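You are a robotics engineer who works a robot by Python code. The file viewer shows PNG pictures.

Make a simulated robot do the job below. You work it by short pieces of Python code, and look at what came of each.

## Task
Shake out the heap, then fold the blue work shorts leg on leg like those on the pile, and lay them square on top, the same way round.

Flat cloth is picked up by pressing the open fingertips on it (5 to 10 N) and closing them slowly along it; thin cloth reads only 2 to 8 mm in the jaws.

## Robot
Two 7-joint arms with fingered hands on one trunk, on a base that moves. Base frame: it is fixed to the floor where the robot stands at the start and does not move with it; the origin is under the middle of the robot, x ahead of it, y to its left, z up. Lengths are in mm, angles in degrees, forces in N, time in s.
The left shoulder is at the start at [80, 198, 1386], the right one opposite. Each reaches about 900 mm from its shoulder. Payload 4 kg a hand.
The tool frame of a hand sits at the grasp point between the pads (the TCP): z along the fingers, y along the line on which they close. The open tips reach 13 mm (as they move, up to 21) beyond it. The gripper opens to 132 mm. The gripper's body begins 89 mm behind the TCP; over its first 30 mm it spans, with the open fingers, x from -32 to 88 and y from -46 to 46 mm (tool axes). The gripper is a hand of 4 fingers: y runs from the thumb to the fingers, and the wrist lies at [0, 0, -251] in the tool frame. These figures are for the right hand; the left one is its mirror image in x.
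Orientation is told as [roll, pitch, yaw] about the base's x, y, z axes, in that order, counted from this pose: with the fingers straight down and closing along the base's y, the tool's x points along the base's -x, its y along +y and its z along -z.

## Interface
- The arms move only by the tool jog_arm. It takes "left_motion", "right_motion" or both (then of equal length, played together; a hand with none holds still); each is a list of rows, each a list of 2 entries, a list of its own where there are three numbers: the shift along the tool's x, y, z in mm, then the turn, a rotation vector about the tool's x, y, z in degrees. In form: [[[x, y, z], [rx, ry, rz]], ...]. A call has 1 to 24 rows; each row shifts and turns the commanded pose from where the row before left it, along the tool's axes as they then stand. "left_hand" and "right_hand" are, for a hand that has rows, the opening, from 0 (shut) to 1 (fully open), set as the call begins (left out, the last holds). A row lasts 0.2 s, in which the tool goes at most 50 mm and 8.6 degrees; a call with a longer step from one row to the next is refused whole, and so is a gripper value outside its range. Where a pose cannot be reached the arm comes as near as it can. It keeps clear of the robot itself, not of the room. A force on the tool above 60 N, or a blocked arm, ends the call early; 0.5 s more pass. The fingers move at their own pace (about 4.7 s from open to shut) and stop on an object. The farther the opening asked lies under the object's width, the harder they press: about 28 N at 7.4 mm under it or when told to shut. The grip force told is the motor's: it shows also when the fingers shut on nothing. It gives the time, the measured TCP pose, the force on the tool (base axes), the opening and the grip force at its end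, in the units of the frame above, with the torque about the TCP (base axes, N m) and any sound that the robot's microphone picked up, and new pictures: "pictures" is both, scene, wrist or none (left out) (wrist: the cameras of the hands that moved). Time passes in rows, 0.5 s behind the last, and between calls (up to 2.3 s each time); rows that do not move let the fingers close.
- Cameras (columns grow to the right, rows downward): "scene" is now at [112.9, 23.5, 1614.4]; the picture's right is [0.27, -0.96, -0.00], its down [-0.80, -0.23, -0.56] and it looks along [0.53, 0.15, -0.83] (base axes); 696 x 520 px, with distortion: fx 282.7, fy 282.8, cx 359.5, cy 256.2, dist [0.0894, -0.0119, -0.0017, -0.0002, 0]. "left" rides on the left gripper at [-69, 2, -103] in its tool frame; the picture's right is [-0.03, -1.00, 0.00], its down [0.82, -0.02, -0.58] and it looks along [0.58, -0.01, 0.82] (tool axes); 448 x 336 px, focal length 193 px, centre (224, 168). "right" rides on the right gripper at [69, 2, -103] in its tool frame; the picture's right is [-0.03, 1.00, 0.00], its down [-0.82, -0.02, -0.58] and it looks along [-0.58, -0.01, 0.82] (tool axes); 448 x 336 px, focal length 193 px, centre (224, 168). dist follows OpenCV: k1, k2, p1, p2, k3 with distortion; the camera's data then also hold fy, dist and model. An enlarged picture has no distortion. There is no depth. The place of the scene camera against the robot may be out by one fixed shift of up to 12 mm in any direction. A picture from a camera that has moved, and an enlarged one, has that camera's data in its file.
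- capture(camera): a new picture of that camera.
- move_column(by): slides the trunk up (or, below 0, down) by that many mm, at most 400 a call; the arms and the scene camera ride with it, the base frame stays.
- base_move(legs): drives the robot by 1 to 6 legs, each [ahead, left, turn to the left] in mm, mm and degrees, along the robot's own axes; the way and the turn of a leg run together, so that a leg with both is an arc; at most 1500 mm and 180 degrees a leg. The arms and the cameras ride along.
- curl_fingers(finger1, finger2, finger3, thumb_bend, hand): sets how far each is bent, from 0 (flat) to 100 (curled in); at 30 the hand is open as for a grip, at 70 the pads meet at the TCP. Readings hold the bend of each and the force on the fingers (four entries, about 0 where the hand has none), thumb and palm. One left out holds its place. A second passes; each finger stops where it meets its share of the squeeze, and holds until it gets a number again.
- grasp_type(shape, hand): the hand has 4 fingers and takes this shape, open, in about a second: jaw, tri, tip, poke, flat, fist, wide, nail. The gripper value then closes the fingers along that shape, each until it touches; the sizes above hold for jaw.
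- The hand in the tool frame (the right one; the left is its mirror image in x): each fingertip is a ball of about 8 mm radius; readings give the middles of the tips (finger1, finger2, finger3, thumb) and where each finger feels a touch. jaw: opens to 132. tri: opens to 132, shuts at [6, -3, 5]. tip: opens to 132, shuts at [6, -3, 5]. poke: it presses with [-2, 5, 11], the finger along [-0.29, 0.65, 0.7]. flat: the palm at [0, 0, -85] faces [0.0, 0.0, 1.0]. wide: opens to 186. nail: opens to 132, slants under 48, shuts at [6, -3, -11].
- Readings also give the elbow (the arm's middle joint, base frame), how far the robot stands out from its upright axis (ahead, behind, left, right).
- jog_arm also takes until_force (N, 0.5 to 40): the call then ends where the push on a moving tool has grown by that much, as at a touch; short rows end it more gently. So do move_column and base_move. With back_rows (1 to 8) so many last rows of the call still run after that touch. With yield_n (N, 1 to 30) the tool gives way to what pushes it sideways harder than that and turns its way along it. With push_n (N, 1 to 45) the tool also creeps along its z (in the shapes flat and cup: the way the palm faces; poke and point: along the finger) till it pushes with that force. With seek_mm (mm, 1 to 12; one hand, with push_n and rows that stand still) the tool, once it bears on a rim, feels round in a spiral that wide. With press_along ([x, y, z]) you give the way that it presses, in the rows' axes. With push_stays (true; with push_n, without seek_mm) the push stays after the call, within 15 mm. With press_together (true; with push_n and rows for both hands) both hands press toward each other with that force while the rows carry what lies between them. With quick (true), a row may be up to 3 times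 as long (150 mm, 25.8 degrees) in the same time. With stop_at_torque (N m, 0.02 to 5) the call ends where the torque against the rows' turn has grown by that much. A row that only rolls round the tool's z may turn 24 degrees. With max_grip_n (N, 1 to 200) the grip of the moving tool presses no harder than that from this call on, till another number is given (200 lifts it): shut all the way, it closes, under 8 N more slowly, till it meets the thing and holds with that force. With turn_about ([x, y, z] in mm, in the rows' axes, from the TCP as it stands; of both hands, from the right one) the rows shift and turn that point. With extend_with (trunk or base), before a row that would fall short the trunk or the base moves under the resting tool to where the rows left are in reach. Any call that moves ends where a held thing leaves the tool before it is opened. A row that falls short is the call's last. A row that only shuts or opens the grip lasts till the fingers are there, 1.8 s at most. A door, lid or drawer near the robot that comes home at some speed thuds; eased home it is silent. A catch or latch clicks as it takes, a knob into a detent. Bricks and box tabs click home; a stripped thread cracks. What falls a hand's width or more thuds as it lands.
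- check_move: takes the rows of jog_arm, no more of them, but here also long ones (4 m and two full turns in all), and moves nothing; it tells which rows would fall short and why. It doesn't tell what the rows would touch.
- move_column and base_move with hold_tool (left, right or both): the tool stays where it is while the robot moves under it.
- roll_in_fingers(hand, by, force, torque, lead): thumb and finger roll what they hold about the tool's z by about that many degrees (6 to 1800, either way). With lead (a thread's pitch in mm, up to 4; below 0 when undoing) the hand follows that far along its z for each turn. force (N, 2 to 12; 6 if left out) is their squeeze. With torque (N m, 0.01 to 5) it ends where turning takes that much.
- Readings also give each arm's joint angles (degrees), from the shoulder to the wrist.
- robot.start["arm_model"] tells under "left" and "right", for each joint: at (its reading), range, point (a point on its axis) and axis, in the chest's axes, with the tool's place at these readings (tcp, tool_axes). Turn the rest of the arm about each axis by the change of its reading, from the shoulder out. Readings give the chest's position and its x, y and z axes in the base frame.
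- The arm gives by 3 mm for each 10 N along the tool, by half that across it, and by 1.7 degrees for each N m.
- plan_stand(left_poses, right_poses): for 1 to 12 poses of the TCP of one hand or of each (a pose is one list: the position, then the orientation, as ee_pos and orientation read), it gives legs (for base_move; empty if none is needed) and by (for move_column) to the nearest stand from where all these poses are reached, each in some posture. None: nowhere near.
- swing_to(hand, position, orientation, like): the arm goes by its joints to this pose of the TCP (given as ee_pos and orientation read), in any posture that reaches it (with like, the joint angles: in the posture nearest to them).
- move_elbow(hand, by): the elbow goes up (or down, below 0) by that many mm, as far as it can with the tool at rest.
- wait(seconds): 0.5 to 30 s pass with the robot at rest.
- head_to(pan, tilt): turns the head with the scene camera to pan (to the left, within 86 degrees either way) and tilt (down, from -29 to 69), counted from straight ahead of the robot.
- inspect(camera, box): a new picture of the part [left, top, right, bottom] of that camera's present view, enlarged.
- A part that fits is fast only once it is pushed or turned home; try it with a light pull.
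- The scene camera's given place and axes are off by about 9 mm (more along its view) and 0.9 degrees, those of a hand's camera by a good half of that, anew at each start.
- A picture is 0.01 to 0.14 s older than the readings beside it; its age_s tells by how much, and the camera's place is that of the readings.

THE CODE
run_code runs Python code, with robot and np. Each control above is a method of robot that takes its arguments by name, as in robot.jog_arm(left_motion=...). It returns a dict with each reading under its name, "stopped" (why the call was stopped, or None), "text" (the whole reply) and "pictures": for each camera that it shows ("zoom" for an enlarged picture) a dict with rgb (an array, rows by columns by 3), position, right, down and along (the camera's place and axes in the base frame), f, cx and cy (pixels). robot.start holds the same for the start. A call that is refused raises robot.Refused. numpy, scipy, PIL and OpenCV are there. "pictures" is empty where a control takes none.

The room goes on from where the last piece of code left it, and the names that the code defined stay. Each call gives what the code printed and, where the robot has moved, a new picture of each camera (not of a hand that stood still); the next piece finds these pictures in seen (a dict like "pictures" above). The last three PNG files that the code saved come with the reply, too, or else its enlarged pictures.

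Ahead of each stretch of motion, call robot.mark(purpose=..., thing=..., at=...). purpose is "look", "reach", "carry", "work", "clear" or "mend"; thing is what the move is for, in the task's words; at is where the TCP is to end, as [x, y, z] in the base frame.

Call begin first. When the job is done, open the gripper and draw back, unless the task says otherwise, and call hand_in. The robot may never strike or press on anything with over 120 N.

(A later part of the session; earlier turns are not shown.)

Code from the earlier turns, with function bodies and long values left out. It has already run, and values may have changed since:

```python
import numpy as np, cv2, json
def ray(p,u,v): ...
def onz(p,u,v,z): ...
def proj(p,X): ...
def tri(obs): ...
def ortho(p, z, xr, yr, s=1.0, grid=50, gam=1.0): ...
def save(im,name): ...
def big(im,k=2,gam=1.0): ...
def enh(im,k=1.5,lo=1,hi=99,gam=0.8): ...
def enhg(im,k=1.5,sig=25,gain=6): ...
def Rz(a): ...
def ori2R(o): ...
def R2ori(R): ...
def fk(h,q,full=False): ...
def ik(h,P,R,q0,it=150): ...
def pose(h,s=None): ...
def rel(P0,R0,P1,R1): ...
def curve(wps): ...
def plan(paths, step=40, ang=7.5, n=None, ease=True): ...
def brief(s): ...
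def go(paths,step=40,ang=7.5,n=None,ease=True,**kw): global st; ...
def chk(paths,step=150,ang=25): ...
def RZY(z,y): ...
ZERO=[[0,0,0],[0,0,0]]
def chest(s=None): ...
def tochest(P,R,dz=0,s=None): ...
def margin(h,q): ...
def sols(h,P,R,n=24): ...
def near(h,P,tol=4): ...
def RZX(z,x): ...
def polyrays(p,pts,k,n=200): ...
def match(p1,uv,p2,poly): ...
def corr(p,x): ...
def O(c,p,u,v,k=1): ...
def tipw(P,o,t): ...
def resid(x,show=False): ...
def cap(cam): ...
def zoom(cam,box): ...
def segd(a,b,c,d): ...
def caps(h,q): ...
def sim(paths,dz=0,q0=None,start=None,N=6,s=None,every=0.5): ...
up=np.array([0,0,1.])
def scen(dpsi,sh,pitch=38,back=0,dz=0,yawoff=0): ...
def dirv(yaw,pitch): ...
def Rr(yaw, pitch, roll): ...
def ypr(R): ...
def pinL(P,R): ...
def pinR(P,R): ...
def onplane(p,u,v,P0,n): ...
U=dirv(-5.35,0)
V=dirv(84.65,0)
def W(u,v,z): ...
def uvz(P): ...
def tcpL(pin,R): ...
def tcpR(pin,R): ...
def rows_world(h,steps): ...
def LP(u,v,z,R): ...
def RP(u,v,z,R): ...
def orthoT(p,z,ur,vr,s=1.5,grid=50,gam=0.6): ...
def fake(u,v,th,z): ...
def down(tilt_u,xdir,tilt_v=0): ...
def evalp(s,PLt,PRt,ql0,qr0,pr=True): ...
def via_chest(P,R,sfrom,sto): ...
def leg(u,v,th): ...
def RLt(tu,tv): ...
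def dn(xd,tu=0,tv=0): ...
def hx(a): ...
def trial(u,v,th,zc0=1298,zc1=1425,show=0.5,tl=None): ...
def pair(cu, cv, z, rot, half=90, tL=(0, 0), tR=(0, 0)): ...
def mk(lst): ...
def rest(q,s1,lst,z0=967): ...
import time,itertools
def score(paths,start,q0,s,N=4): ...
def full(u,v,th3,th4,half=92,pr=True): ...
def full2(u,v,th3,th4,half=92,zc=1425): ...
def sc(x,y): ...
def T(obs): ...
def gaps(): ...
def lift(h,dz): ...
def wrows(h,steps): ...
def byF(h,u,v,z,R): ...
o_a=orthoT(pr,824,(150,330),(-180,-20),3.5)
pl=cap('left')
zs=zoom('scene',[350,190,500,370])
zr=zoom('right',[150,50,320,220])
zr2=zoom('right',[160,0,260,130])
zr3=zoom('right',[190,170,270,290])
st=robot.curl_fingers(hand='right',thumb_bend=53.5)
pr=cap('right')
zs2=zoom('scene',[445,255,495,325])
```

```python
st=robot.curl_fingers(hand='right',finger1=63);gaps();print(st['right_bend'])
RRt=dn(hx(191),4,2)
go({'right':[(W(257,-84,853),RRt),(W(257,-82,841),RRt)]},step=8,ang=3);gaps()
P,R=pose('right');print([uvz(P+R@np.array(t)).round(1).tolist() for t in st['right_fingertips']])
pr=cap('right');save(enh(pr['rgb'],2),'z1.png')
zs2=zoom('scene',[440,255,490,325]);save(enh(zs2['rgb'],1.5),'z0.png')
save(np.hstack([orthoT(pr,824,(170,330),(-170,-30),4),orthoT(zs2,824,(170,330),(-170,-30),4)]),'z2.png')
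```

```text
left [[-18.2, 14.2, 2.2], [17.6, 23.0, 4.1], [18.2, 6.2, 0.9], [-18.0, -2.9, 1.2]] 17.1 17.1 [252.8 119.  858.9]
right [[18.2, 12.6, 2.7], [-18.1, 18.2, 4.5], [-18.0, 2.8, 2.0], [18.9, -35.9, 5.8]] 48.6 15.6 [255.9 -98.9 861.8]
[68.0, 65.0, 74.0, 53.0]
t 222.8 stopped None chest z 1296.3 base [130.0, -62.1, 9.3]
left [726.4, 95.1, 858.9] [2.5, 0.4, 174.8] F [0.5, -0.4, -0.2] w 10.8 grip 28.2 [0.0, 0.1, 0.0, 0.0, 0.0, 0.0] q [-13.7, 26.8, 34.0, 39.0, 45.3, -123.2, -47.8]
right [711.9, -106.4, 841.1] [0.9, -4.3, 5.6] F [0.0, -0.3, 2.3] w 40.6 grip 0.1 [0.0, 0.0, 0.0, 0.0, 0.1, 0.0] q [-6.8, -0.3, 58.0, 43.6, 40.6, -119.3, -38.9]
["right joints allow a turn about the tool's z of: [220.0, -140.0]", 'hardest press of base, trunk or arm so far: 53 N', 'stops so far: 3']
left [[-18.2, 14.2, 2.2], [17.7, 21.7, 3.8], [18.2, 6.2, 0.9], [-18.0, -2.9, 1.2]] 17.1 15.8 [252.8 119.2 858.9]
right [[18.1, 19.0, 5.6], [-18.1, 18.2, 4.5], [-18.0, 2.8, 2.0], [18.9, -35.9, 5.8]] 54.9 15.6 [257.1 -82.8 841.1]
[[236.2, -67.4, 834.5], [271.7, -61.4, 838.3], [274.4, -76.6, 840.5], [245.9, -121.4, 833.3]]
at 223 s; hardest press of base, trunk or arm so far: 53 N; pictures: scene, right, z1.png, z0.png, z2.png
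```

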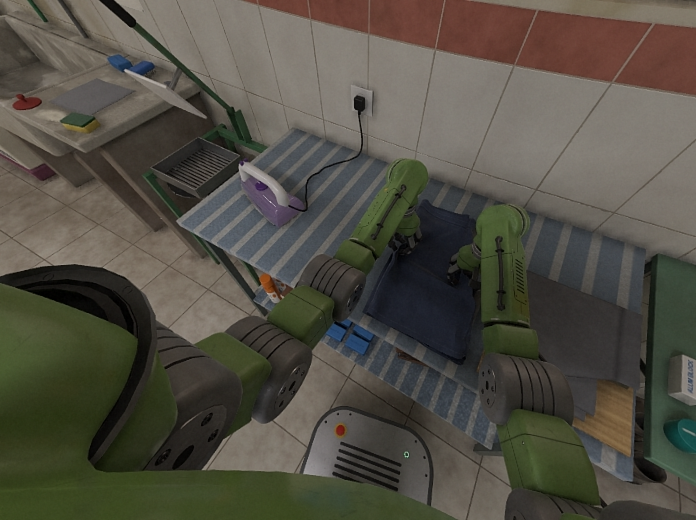

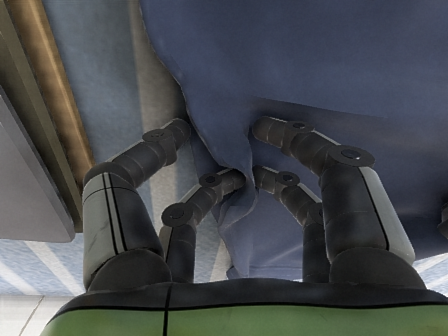

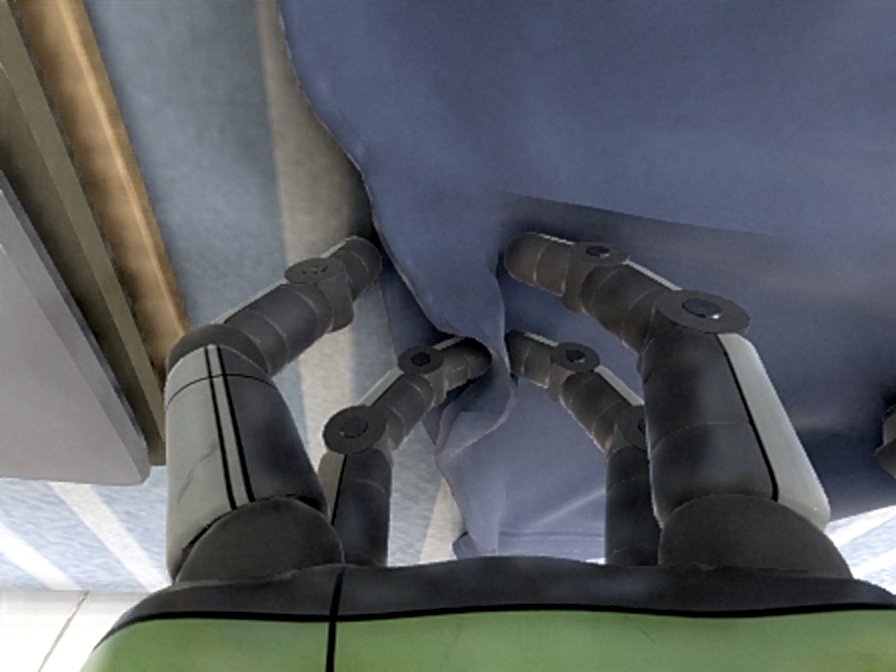

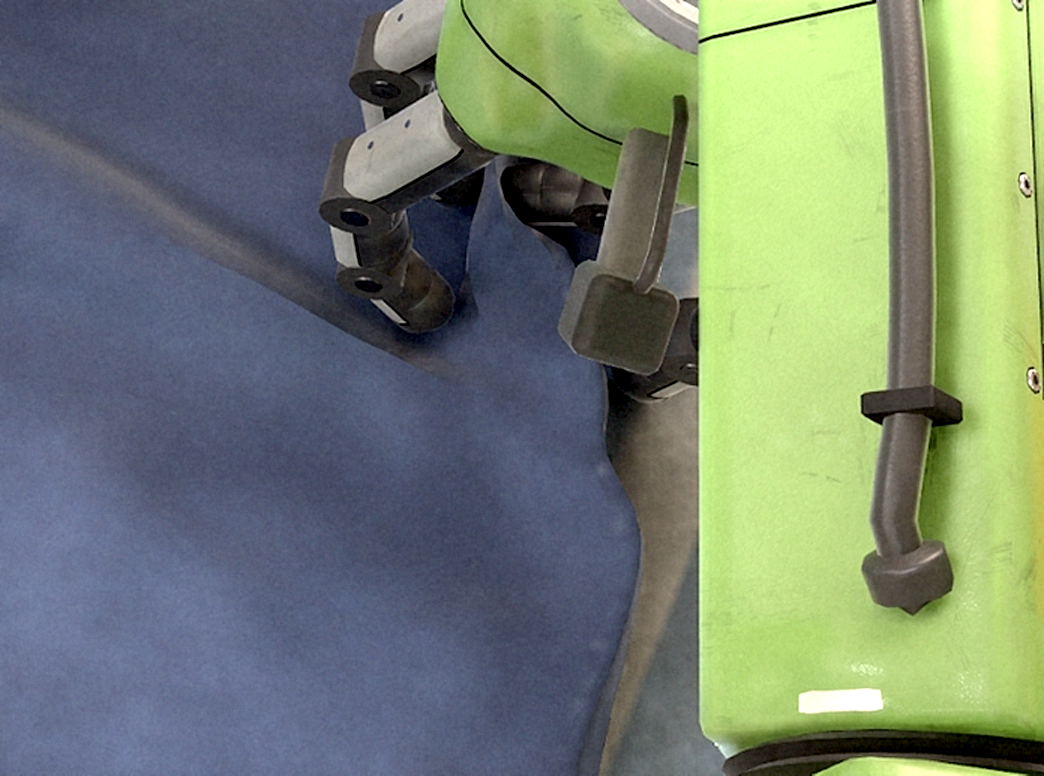

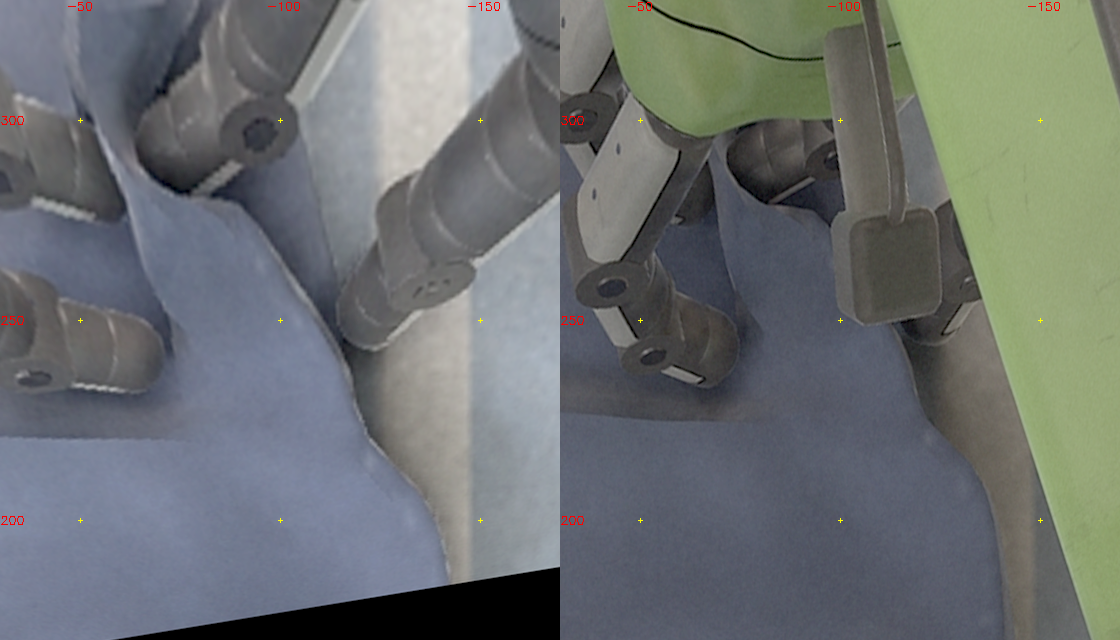

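```python
RRt=dn(hx(191),19,-1.2)
tips=np.array(st['right_fingertips'])
for tv in(-3,-2,-1,0,1,2):
    R=dn(hx(191),19,tv);print(tv,[(R@t)[2].round(1) for t in tips])
```

```text
-3 [np.float64(-13.1), np.float64(-0.8), np.float64(3.3), np.float64(-7.1)]
-2 [np.float64(-12.8), np.float64(-0.4), np.float64(3.4), np.float64(-7.8)]
-1 [np.float64(-12.6), np.float64(-0.0), np.float64(3.6), np.float64(-8.5)]
0 [np.float64(-12.3), np.float64(0.3), np.float64(3.7), np.float64(-9.2)]
1 [np.float64(-12.0), np.float64(0.7), np.float64(3.8), np.float64(-9.8)]
2 [np.float64(-11.8), np.float64(1.1), np.float64(3.9), np.float64(-10.5)]
at 223 s; hardest press of base, trunk or arm so far: 53 N; pictures: none, as the robot has not moved
```

```python
from scipy.spatial.transform import Rotation as Rot
P,R=pose('right');piv=np.array([18.5,0,5.5]);N0=P+R@piv
best=None
for sgn in(1,-1):
    R1=R@Rot.from_rotvec([0,np.radians(15*sgn),0]).as_matrix()
    if (R1@tips[1])[2]>(R1@tips[0])[2]+5: best=R1
for sgn in(1,-1):
    R2=Rot.from_rotvec(hx(191)*np.radians(1.5*sgn)).as_matrix()@best
    if (R2@tips[3])[2]<(best@tips[3])[2]: RRt=R2
Pn=N0-RRt@piv+V*(-1.5)+U*2-up*1.0
print(uvz(Pn),[uvz(Pn+RRt@t).round(1).tolist() for t in tips])
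sim({'right':[(Pn,RRt)]},every=1)
```

```text
[256.85975021 -85.10104828 844.52484672] [[238.2, -68.9, 834.1], [271.6, -63.8, 847.0], [273.7, -79.1, 848.7], [248.0, -122.9, 831.3]]
0.00  r [-7, 0, 58, 43, 40, -119, -39] el[239, -179, -227] gap 105 fore-fore low 900
0.83  r [-7, -13, 59, 59, 33, -107, -45] el[187, -184, -254] BODY gap 117 wr-wr low 899
1.00  r [-7, -15, 58, 62, 31, -104, -46] el[177, -185, -259] BODY gap 119 wr-wr low 898
at 223 s; hardest press of base, trunk or arm so far: 53 N; pictures: none, as the robot has not moved
```

```python
go({'right':[(Pn,RRt)]},step=8,ang=4)
st=robot.jog_arm(right_motion=[ZERO]*4,push_n=6,press_along=(pose('right')[1].T@(-up)).round(3).tolist());brief(st);gaps()
P,R=pose('right');print([uvz(P+R@np.array(t)).round(1).tolist() for t in st['right_fingertips']],st['right_elbow'])
pr=cap('right');zr=zoom('right',[150,80,300,200]);save(np.hstack([cv2.resize(enh(pr['rgb'],2),(672,504)),enh(zr['rgb'],1.5)]),'z1.png')
zs2=zoom('scene',[440,255,490,325]);save(enh(zs2['rgb'],1.5),'z0.png')
save(np.hstack([orthoT(pr,824,(170,330),(-170,-30),4),orthoT(zs2,824,(170,330),(-170,-30),4)]),'z2.png')
```

```text
t 224.2 stopped None chest z 1296.3 base [130.0, -62.1, 9.3]
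left [726.1, 95.1, 859.0] [2.5, 0.4, 174.8] F [0.5, -0.3, -0.3] w 10.8 grip 28.0 [0.0, 0.0, 0.0, 0.1, 0.1, 0.0] q [-13.7, 26.9, 33.8, 38.9, 45.3, -123.1, -47.8]
right [711.4, -108.4, 844.4] [2.7, -19.3, 4.4] F [-0.1, 1.1, -1.1] w 40.9 grip 0.0 [0.1, 0.1, 0.1, 0.1, 0.0, 0.0] q [-7.4, -15.1, 58.7, 61.7, 30.8, -103.4, -45.8]
["right joints allow a turn about the tool's z of: [220.0, -130.0]", 'hardest press of base, trunk or arm so far: 53 N', 'stops so far: 3']
t 225.2 stopped None chest z 1296.4 base [130.0, -62.1, 9.3]
left [725.7, 95.4, 859.1] [2.5, 0.4, 174.8] F [0.5, -0.2, -0.4] w 10.8 grip 28.3 [0.0, 0.1, 0.1, 0.0, 0.1, 0.0] q [-13.7, 27.1, 33.7, 38.8, 45.2, -123.0, -47.9]
right [711.3, -108.1, 843.0] [2.6, -19.4, 4.3] F [-1.4, 1.6, 7.1] w 40.6 grip 2.4 [0.0, 0.0, 0.0, 0.0, 4.1, 0.1] q [-7.4, -14.9, 58.3, 61.5, 30.6, -103.0, -45.9]
["right joints allow a turn about the tool's z of: [220.0, -130.0]", 'hardest press of base, trunk or arm so far: 53 N', 'stops so far: 3']
left [[-18.2, 14.2, 2.2], [17.7, 21.7, 3.8], [18.2, 6.2, 0.9], [-18.0, -2.9, 1.2]] 17.1 15.8 [252.1 119.4 859.1]
right [[18.4, 20.0, 5.0], [-18.1, 18.2, 4.5], [-18.0, 2.8, 2.0], [18.9, -35.9, 5.8]] 55.9 15.6 [256.7 -84.5 843. ]
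[[237.5, -67.3, 833.0], [271.7, -63.3, 845.6], [273.6, -78.7, 847.2], [247.5, -122.2, 829.7]] [336.0, -214.0, 1037.0]
at 225 s; hardest press of base, trunk or arm so far: 53 N; pictures: scene, right, z1.png, z0.png, z2.png
```

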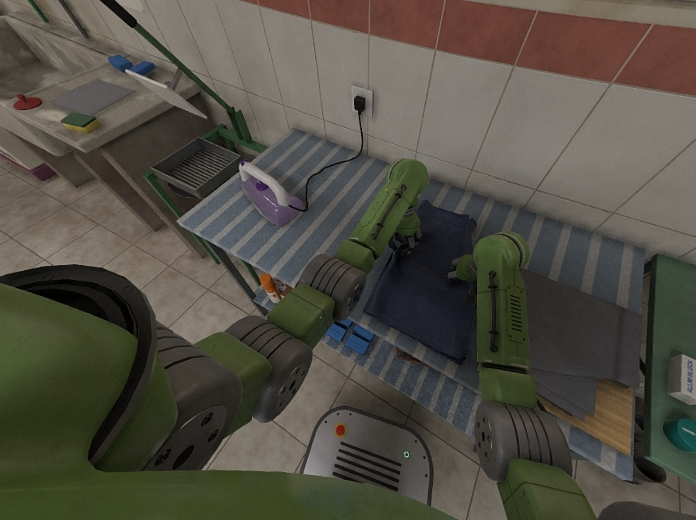

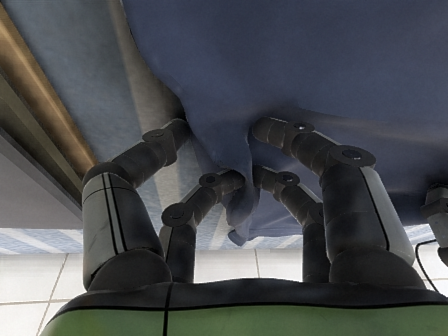

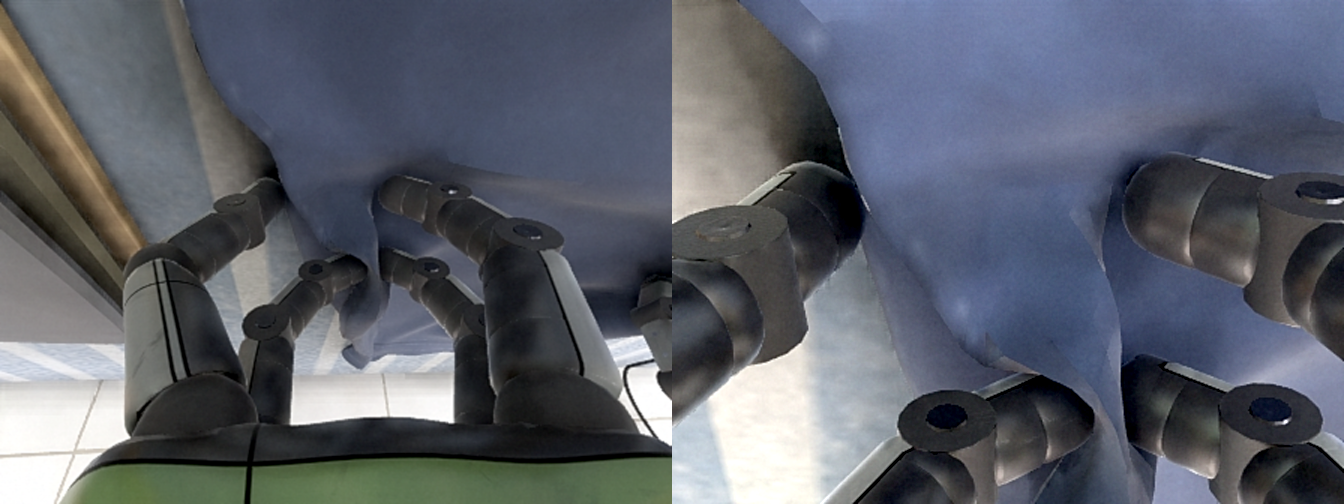

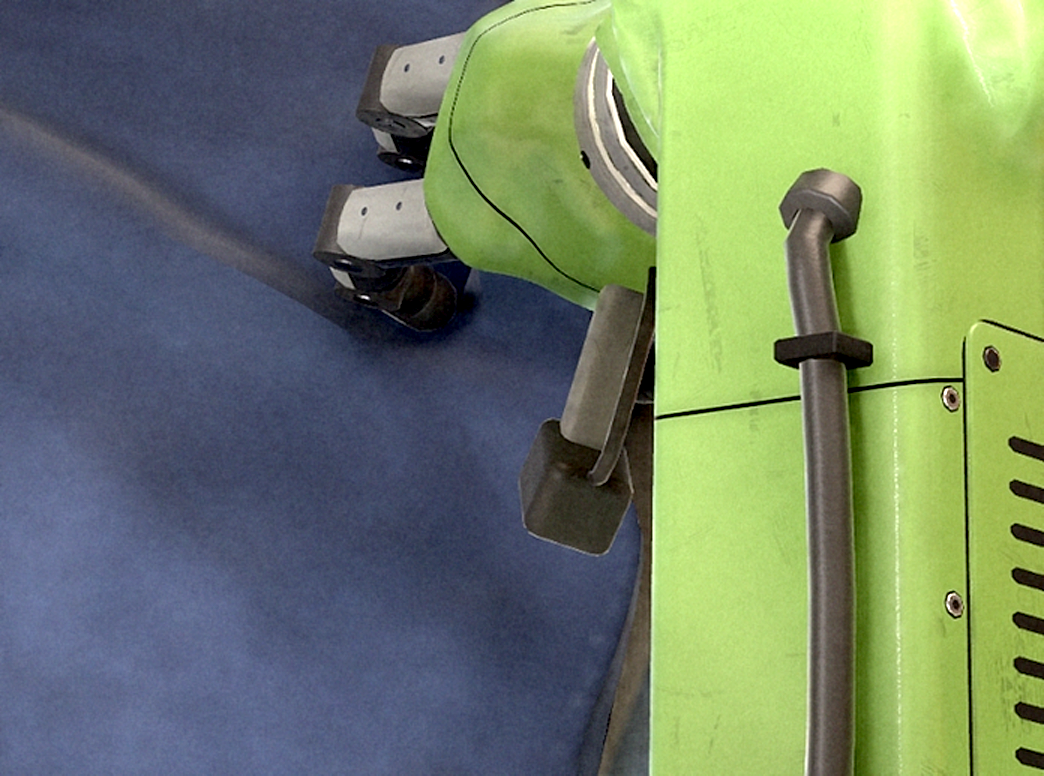

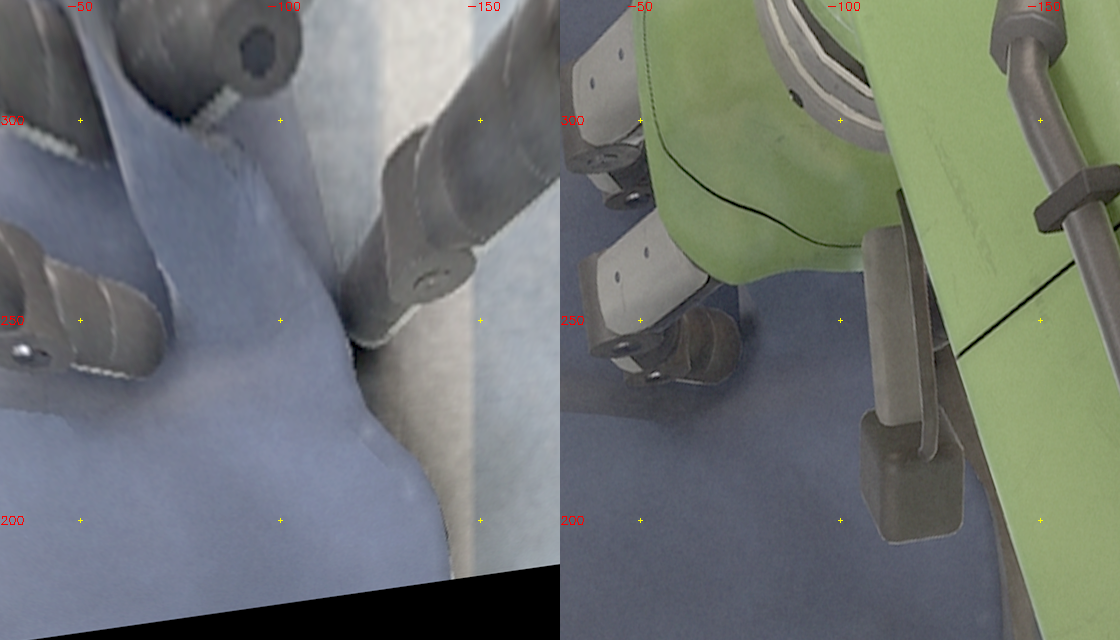

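```python
st=robot.curl_fingers(hand='right',thumb_bend=64);brief(st);gaps();print(st['right_bend'])
P,R=pose('right');print([uvz(P+R@np.array(t)).round(1).tolist() for t in st['right_fingertips']])
pr=cap('right');zr=zoom('right',[150,80,300,200]);save(np.hstack([cv2.resize(enh(pr['rgb'],2),(672,504)),enh(zr['rgb'],1.5)]),'z1.png')
save(orthoT(pr,824,(170,330),(-170,-30),4),'z2.png')
```

```text
t 226.1 stopped None chest z 1296.3 base [130.0, -62.1, 9.3]
left [725.7, 95.1, 859.2] [2.5, 0.4, 174.8] F [0.4, -0.3, -0.4] w 10.8 grip 28.1 [0.0, 0.0, 0.1, 0.1, 0.0, 0.1] q [-13.7, 27.0, 33.7, 38.8, 45.2, -123.0, -47.9]
right [711.5, -108.9, 843.1] [2.6, -19.4, 4.4] F [-0.8, -0.2, 6.7] w 25.1 grip 1.7 [0.1, 0.0, 0.1, 0.0, 3.3, 0.1] q [-7.3, -14.9, 58.3, 61.5, 30.6, -103.1, -46.0]
['hardest press of base, trunk or arm so far: 53 N', 'stops so far: 3']
left [[-18.2, 14.2, 2.2], [17.7, 21.7, 3.8], [18.2, 6.2, 0.9], [-18.0, -2.9, 1.2]] 17.1 15.8 [252.1 119.1 859.2]
right [[18.4, 20.0, 5.0], [-18.1, 18.2, 4.5], [-18.0, 2.8, 2.0], [17.9, -20.8, 6.0]] 40.8 15.6 [257.  -85.3 843.1]
[63.0, 65.0, 74.0, 64.0]
[[237.8, -68.1, 833.1], [271.9, -64.1, 845.7], [273.8, -79.5, 847.3], [246.1, -108.0, 830.6]]
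at 226 s; hardest press of base, trunk or arm so far: 53 N; pictures: scene, right, z1.png, z2.png
```

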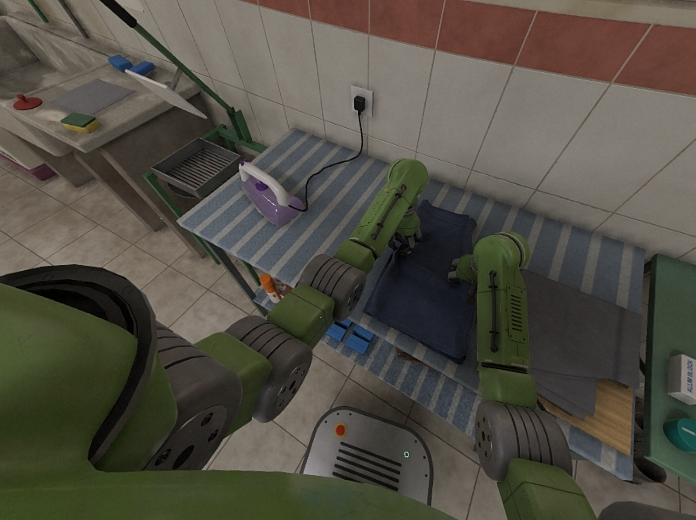

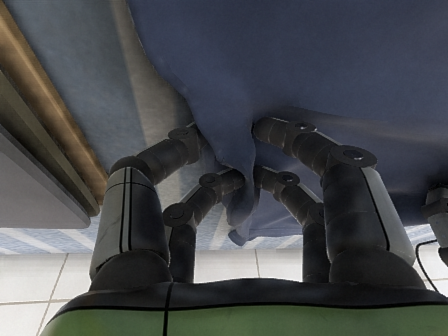

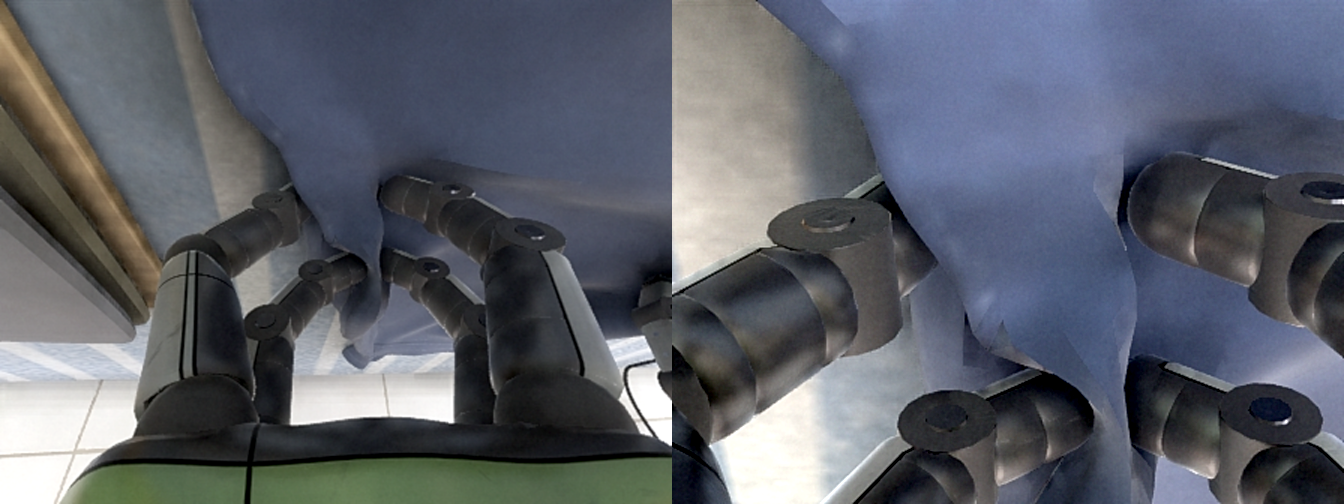

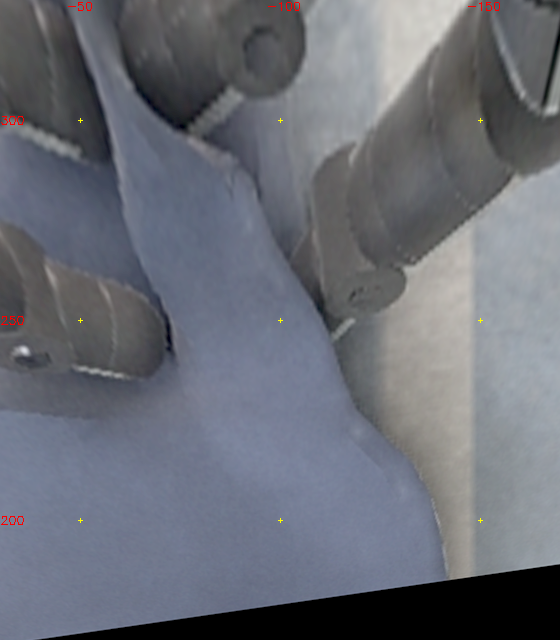

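```python
st=robot.curl_fingers(hand='right',thumb_bend=80);gaps();print(st['right_bend'],st['right_ft_force'],st['right_finger_force'])
st=robot.jog_arm(right_motion=[ZERO]*4,right_hand=0);brief(st);gaps();print(st['right_bend'])
pr=cap('right');zr=zoom('right',[150,80,300,200]);save(np.hstack([cv2.resize(enh(pr['rgb'],2),(672,504)),enh(zr['rgb'],1.5)]),'z1.png')
save(orthoT(pr,824,(170,330),(-170,-30),4),'z2.png')
```

```text
left [[-18.2, 14.2, 2.2], [17.7, 21.7, 3.8], [18.2, 6.2, 0.9], [-18.0, -2.9, 1.2]] 17.1 15.8 [252.2 119.1 859.3]
right [[18.1, 21.6, 4.9], [-18.1, 18.2, 4.5], [-18.0, 2.8, 2.0], [18.0, -1.0, 1.1]] 22.9 15.6 [257.2 -85.2 842.7]
[62.0, 65.0, 74.0, 73.0] [-0.5, -0.5, 5.7] 0.0
t 228.3 stopped None chest z 1296.2 base [130.1, -62.1, 9.3]
left [726.3, 94.7, 859.0] [2.5, 0.4, 174.8] F [0.2, -0.3, -0.4] w 10.8 grip 28.2 [0.0, 0.0, 0.0, 0.0, 0.0, 0.0] q [-13.7, 27.0, 33.8, 38.9, 45.3, -123.1, -47.8]
right [712.0, -109.2, 841.1] [2.7, -19.3, 4.2] F [0.2, 1.9, 3.1] w 7.4 grip 27.7 [0.0, 0.0, 0.0, 0.1, 0.0, 0.0] q [-7.3, -14.9, 58.2, 61.5, 30.6, -102.8, -46.1]
["right joints allow a turn about the tool's z of: [220.0, -130.0]", 'hardest press of base, trunk or arm so far: 53 N', 'stops so far: 3']
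left [[-18.2, 14.2, 2.2], [17.7, 21.7, 3.8], [18.2, 6.2, 0.9], [-18.0, -2.9, 1.2]] 17.1 15.8 [252.7 118.8 859. ]
right [[17.7, 10.5, 1.2], [-17.8, 16.5, 3.5], [-18.0, 1.3, 3.4], [18.6, -4.9, 3.4]] 15.6 15.2 [257.5 -85.6 841.1]
[70.0, 66.0, 74.0, 69.0]
at 228 s; hardest press of base, trunk or arm so far: 53 N; pictures: scene, right, z1.png, z2.png
```

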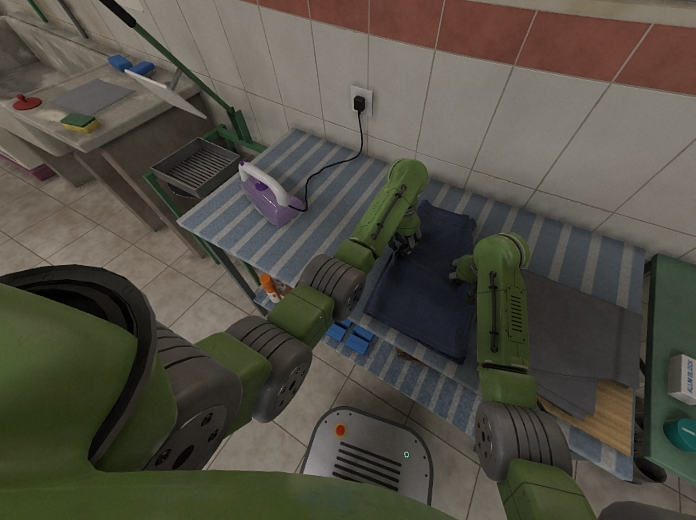

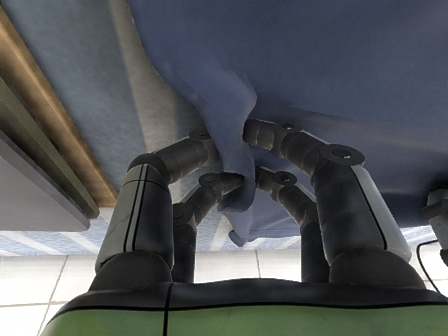

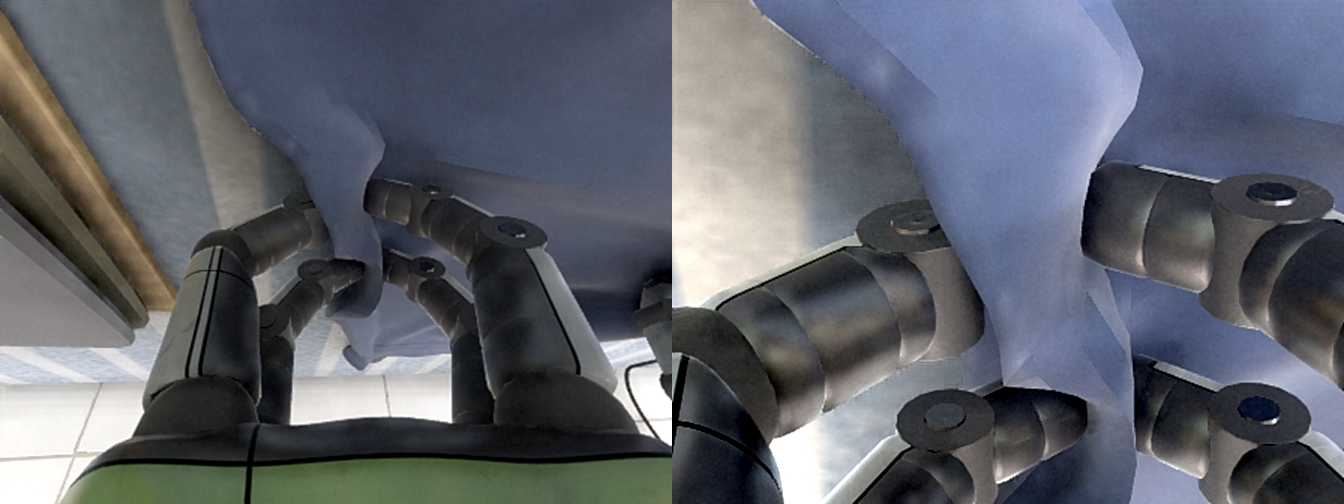

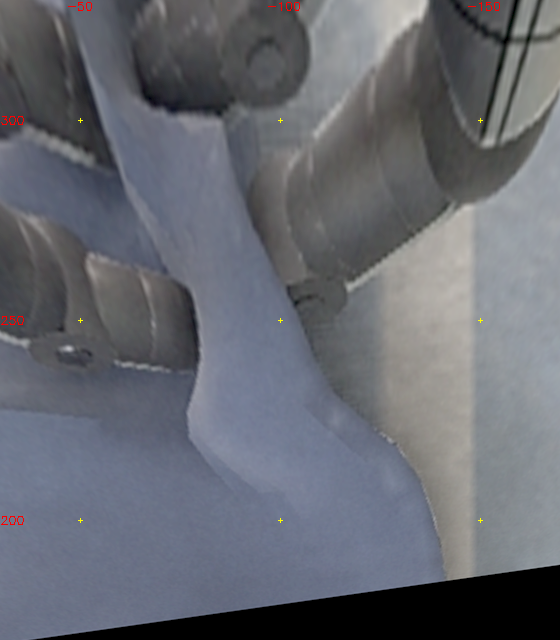

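```python
robot.mark(purpose='carry',thing='blue work shorts',at=W(256,-86,895).round().tolist())
PL,RLc=pose('left')
go({'left':[(W(253,118,890),RLc)],'right':[(W(256,-86,893),dn(hx(190),6,1))]},step=10,ang=4);gaps()
pl=cap('left'); pr=cap('right');zs=zoom('scene',[350,170,500,370])
save(np.hstack([enh(pl['rgb'],2),enh(pr['rgb'],2)]),'z1.png');save(enh(zs['rgb'],1.5),'z0.png')
save(orthoT(pr,824,(120,400),(-180,-20),2.5),'z2.png')
```

```text
t 230.2 stopped None chest z 1296.2 base [130.0, -62.1, 9.3]
left [726.9, 93.8, 890.0] [2.5, 0.4, 174.8] F [0.5, -0.5, -2.2] w 10.8 grip 28.3 [0.0, 0.1, 0.0, 0.0, 0.0, 0.0] q [-13.9, 26.2, 39.0, 38.0, 48.9, -128.9, -43.9]
right [710.5, -108.4, 890.8] [-0.2, -6.2, 4.9] F [0.0, 1.2, -4.2] w 7.1 grip 28.1 [0.1, 0.0, 0.0, 0.1, 0.0, 0.0] q [-7.4, -3.4, 66.4, 44.7, 43.4, -126.8, -33.5]
["left joints allow a turn about the tool's z of: [130.0, -220.0]", "right joints allow a turn about the tool's z of: [210.0, -150.0]", 'hardest press of base, trunk or arm so far: 53 N', 'stops so far: 3']
left [[-18.2, 14.2, 2.2], [17.7, 21.7, 3.8], [18.2, 6.2, 0.9], [-18.0, -2.9, 1.2]] 17.1 15.8 [253.4 117.9 890. ]
right [[17.7, 10.5, 1.2], [-17.8, 16.5, 3.5], [-18.0, 1.3, 3.4], [18.6, -4.9, 3.4]] 15.6 15.2 [255.9 -84.9 890.8]
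at 230 s; hardest press of base, trunk or arm so far: 53 N; pictures: scene, right, left, z1.png, z0.png, z2.png
```

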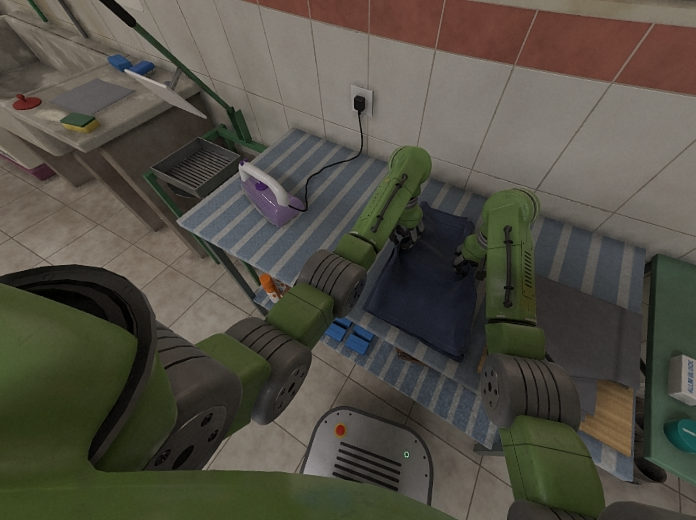

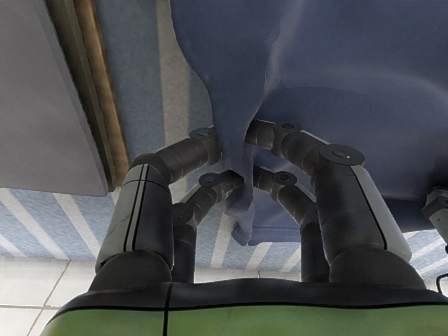

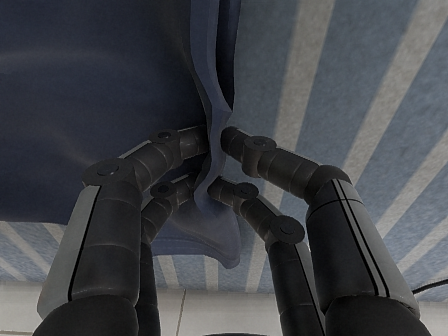

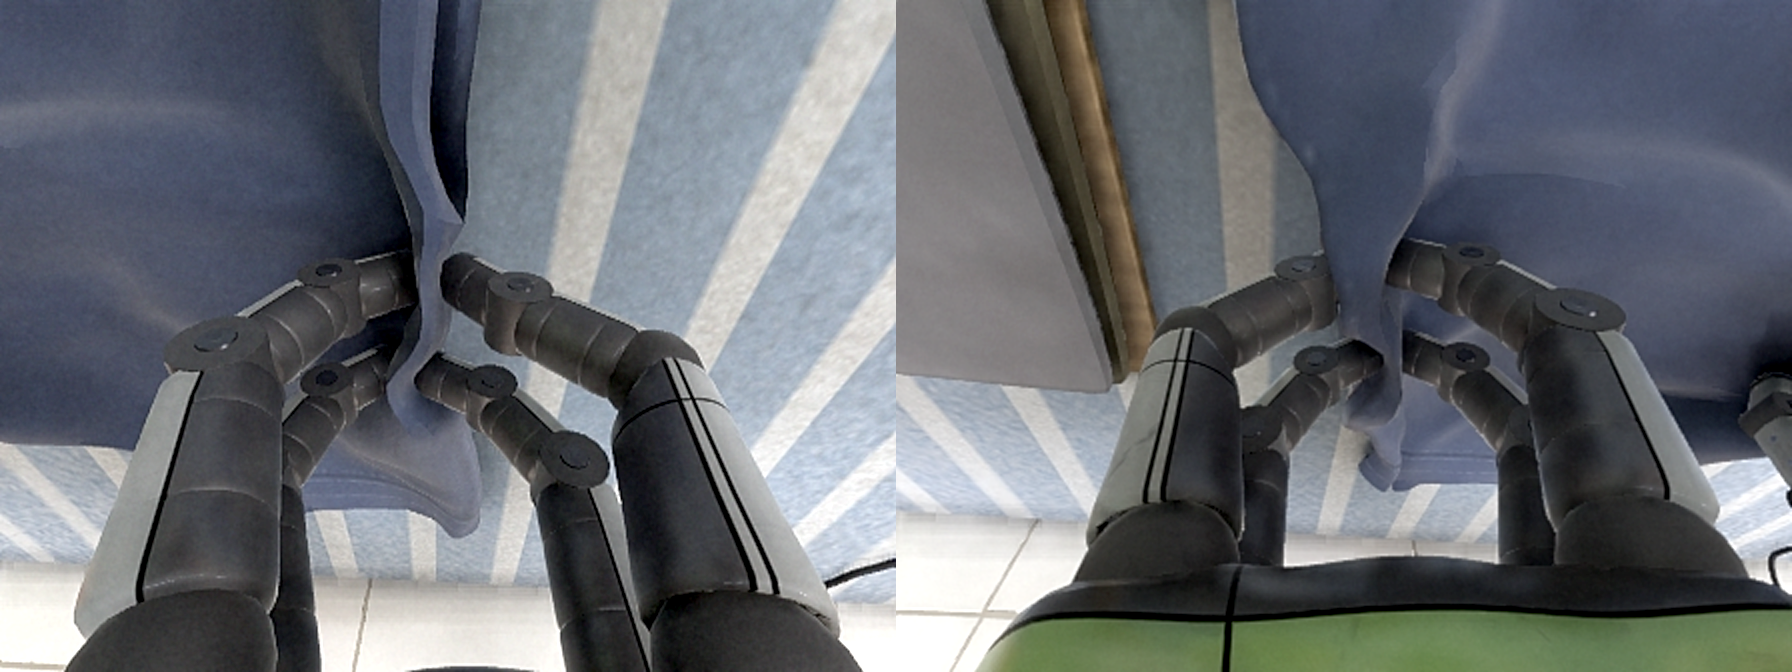

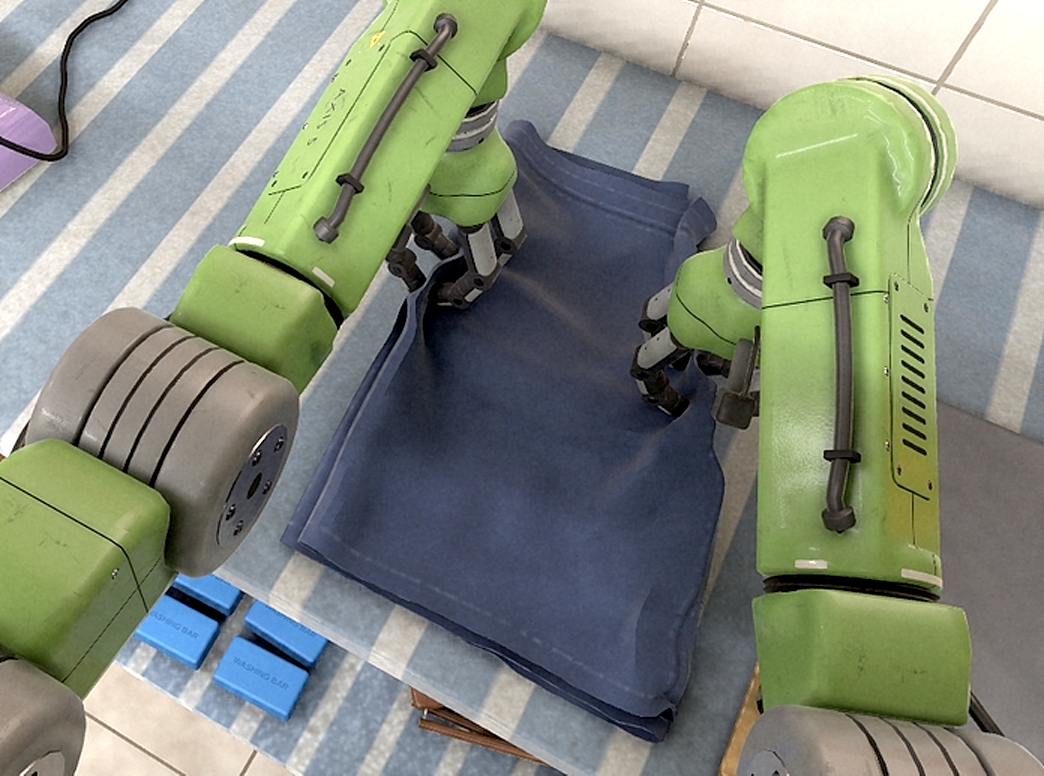

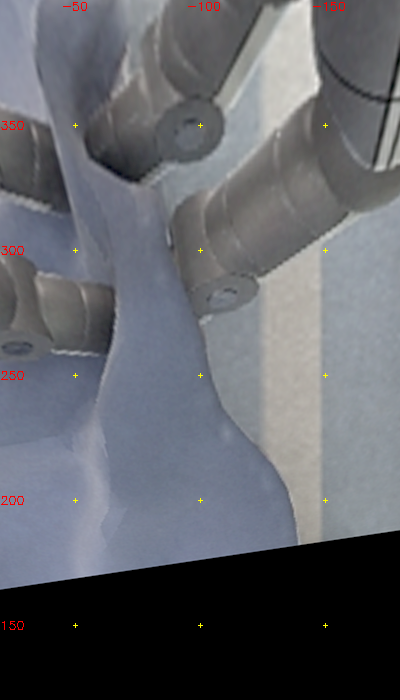

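```python
NP={'left':np.array([-18,5.6,1.7]),'right':np.array([18.1,2.8,2.3])}
def npos(h): P,R=pose(h);return P+R@NP[h]
print({h:uvz(npos(h)).round(1) for h in NP})
HALF=np.linalg.norm(npos('left')-npos('right'))/2;print(HALF)
def pair2(cu,cv,z,rot,tL=(0,0),tR=(0,0),half=None,dzl=0):
    # near-pair midpoint (cu,cv,z); rot clockwise; tilts (out along line toward left hand, toward waist side)
    half=half or HALF;d=hx(90-rot);f=hx(-rot);c=W(cu,cv,z);out=[]
    for h,s,t,xd in(('left',1,tL,f),('right',-1,tR,hx(190-rot))):
        zax=-up+d*np.tan(np.radians(t[0]))+f*np.tan(np.radians(t[1]));R=RZX(zax,xd)
        out.append((c+s*d*half+up*(dzl if s>0 else 0)-R@NP[h],R))
    return tuple(out)
def full3(u,v,th4,zc,tl=(18,18),tr=(8,12),show=False):
    x,y,hh=st['robot x, y, heading'];b0=uvz(np.array([x,y,0]));dz=zc-st['chest position'][2]
    s1={**st,**fake(b0[0],b0[1],hh+5.35,zc)};s2={**st,**fake(u,v,th4,zc)}
    start={h:(pose(h)[0]+up*dz,pose(h)[1]) for h in NP};q={h:st[h+'_joint angles'] for h in NP}
    lst=[pair2(237,13,1105,0,(0,10),(0,14))]
    r2,q1=score(mk(lst),start,q,s1,4)
    start={h:via_chest(*p,s1,s2) for h,p in zip(('left','right'),lst[-1])}
    lst=[pair2(226,-460,1097,90,tl,tr),pair2(226,-340,985,90,(tl[0]*.7,tl[1]),(tr[0]*.5,tr[1]*.7)),pair2(226,-217,872,90,(tl[0]*.5,tl[1]),(0,tr[1]*.3))]
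    r3,q2=score(mk(lst),start,q1,s2,3)
    print(u,v,th4,zc,list(r2.values()),list(r3.values()),[uvz(start[h][0]).round().tolist() for h in start])
    if show: sim(mk(lst),q0=q1,start=start,s=s2,every=0.5)
for u,v,th4,zc in itertools.product((-310,-335),(-90,-140),(-25,-35),(1330,1390)): full3(u,v,th4,zc)
```

```text
{'left': array([235.4, 112.2, 888.4]), 'right': array([238. , -85.3, 886.5])}
98.78387032025506
-310 -90 -25 1330 [0, 87, 70, 38, 152, 44] [0, 15, 32, 13, 152, 118] [[271.0, -299.0, 1110.0], [142.0, -455.0, 1112.0]]
-310 -90 -25 1390 [0, 87, 64, 38, 143, 44] [0, 12, 28, 13, 143, 127] [[271.0, -299.0, 1110.0], [142.0, -455.0, 1112.0]]
-310 -90 -35 1330 [0, 87, 70, 38, 152, 44] [0, 12, 45, 24, 152, 117] [[226.0, -396.0, 1110.0], [72.0, -528.0, 1112.0]]
-310 -90 -35 1390 [0, 87, 64, 38, 143, 44] [0, 8, 46, 21, 143, 126] [[226.0, -396.0, 1110.0], [72.0, -528.0, 1112.0]]
-310 -140 -25 1330 [0, 87, 70, 38, 152, 44] [0, 5, 31, 23, 156, 121] [[271.0, -349.0, 1110.0], [142.0, -505.0, 1112.0]]
-310 -140 -25 1390 [0, 87, 64, 38, 143, 44] [0, 0, 25, 20, 143, 130] [[271.0, -349.0, 1110.0], [142.0, -505.0, 1112.0]]
-310 -140 -35 1330 [0, 87, 70, 38, 152, 44] [0, 1, 42, 26, 152, 120] [[226.0, -446.0, 1110.0], [72.0, -578.0, 1112.0]]
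-310 -140 -35 1390 [0, 87, 64, 38, 143, 44] [0, -6, 39, 23, 143, 130] [[226.0, -446.0, 1110.0], [72.0, -578.0, 1112.0]]
-335 -90 -25 1330 [0, 87, 70, 38, 152, 44] [0, 11, 52, 6, 152, 121] [[246.0, -299.0, 1110.0], [117.0, -455.0, 1112.0]]
-335 -90 -25 1390 [0, 87, 64, 38, 143, 44] [0, 9, 51, 6, 143, 130] [[246.0, -299.0, 1110.0], [117.0, -455.0, 1112.0]]
-335 -90 -35 1330 [0, 87, 70, 38, 152, 44] [0, 9, 64, 19, 152, 120] [[201.0, -396.0, 1110.0], [47.0, -528.0, 1112.0]]
-335 -90 -35 1390 [0, 87, 64, 38, 143, 44] [0, 5, 64, 18, 143, 129] [[201.0, -396.0, 1110.0], [47.0, -528.0, 1112.0]]
-335 -140 -25 1330 [0, 87, 70, 38, 152, 44] [0, 1, 49, 18, 152, 124] [[246.0, -349.0, 1110.0], [117.0, -505.0, 1112.0]]
-335 -140 -25 1390 [0, 87, 64, 38, 143, 44] [0, -3, 45, 16, 143, 133] [[246.0, -349.0, 1110.0], [117.0, -505.0, 1112.0]]
-335 -140 -35 1330 [0, 87, 70, 38, 152, 44] [0, -3, 57, 23, 152, 123] [[201.0, -446.0, 1110.0], [47.0, -578.0, 1112.0]]
-335 -140 -35 1390 [0, 87, 64, 38, 143, 44] [0, -9, 58, 21, 143, 132] [[201.0, -446.0, 1110.0], [47.0, -578.0, 1112.0]]
at 230 s; hardest press of base, trunk or arm so far: 53 N; pictures: none, as the robot has not moved
```

```python
def lay(p):
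    tl0,tl1,tr0,tr1,el0,el1,er0,er1=p
    m=lambda a,b:(a+b)/2
    return [pair2(226,-460,1097,90,(tl0,tl1),(tr0,tr1)),pair2(226,-340,985,90,(m(tl0,el0),m(tl1,el1)),(m(tr0,er0),m(tr1,er1))),pair2(226,-217,872,90,(el0,el1),(er0,er1))]
x,y,hh=st['robot x, y, heading'];b0=uvz(np.array([x,y,0]))
cache={}
def full4(u,v,th4,zc,p,show=False):
    if zc not in cache:
        dz=zc-st['chest position'][2];s1={**st,**fake(b0[0],b0[1],hh+5.35,zc)}
        start={h:(pose(h)[0]+up*dz,pose(h)[1]) for h in NP};q={h:st[h+'_joint angles'] for h in NP}
        lst=[pair2(237,13,1105,0,(0,10),(0,14))];cache[zc]=(s1,lst,score(mk(lst),start,q,s1,4)[1])
    s1,lst,q1=cache[zc];s2={**st,**fake(u,v,th4,zc)}
    start={h:via_chest(*pp,s1,s2) for h,pp in zip(('left','right'),lst[-1])}
    r3,q2=score(mk(lay(p)),start,q1,s2,2)
    if show: sim(mk(lay(p)),q0=q1,start=start,s=s2,every=0.5);print([uvz(start[h][0]).round().tolist() for h in start])
    return r3
rng=np.random.default_rng(0)
def cost(z):
    r=full4(z[0],z[1],z[2],1340,z[3:])
    p=z[3:]
    return r['err']*20+max(0,42-r['gap'])*2+max(0,15-r['body'])+max(0,14-r['q3'])*2+max(0,r['q6']-156)*3+max(0,r['q7']-150)+0.01*np.sum(np.array([1,2,1,2,2,2,2,2])*p**2)/2+0.02*((p[1]-p[3])**2+(p[5]-p[7])**2)+max(0,z[0]+303)*5,r
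z=np.array([-320,-50,-35,20,18,10,14,10,15,5,5.]);c,r=cost(z);sg=np.array([8,15,3]+[2.5]*8)
for i in range(900):
    z2=z+sg*rng.normal(size=11)*(rng.random(11)<0.4);c2,r2=cost(z2)
    if c2<c: z,c,r=z2,c2,r2
print(z.round(),c,r);full4(z[0],z[1],z[2],1340,z[3:],True)
```

```text
[-307.  -60.  -42.   10.    9.    9.    5.   -5.    7.   10.   -2.] 5.685393346109687 {'err': 0, 'gap': 42, 'body': 26, 'q3': 14, 'q6': 151, 'q7': 104}
0.00  l [-15, 23, 66, 35, 62, -151, -27] el[305, 137, -122] r [-10, -2, 91, 38, 55, -150, -17] el[238, -170, -136] gap 87 fore-fore low 1107
0.50  l [-10, 52, 29, 37, 49, -135, -62] el[377, 144, -95] r [-16, 15, 81, 24, 51, -142, 1] el[277, -143, -109] gap 65 fore-fore low 1113
1.00  l [-8, 63, 14, 35, 41, -123, -89] el[398, 155, -77] r [-19, 20, 79, 18, 50, -136, 19] el[284, -126, -97] gap 49 fore-fore low 1117
1.50  l [-3, 52, 20, 41, 48, -129, -88] el[382, 179, -120] r [-24, 10, 81, 23, 48, -132, 21] el[258, -116, -126] gap 51 fore-wr low 1110
2.00  l [3, 36, 26, 50, 54, -133, -90] el[343, 210, -183] r [-31, 0, 79, 29, 43, -122, 22] el[227, -109, -164] gap 56 fore-wr low 1044
2.50  l [9, 29, 25, 54, 56, -132, -96] el[314, 233, -217] r [-37, -4, 74, 32, 38, -113, 23] el[206, -101, -190] gap 53 fore-wr low 987
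3.00  l [15, 25, 21, 55, 55, -129, -105] el[290, 254, -241] r [-44, -3, 67, 32, 34, -103, 24] el[191, -89, -210] gap 42 fore-fore low 930
[[188.0, -429.0, 1110.0], [19.0, -541.0, 1112.0]]
at 230 s; hardest press of base, trunk or arm so far: 53 N; pictures: none, as the robot has not moved
```

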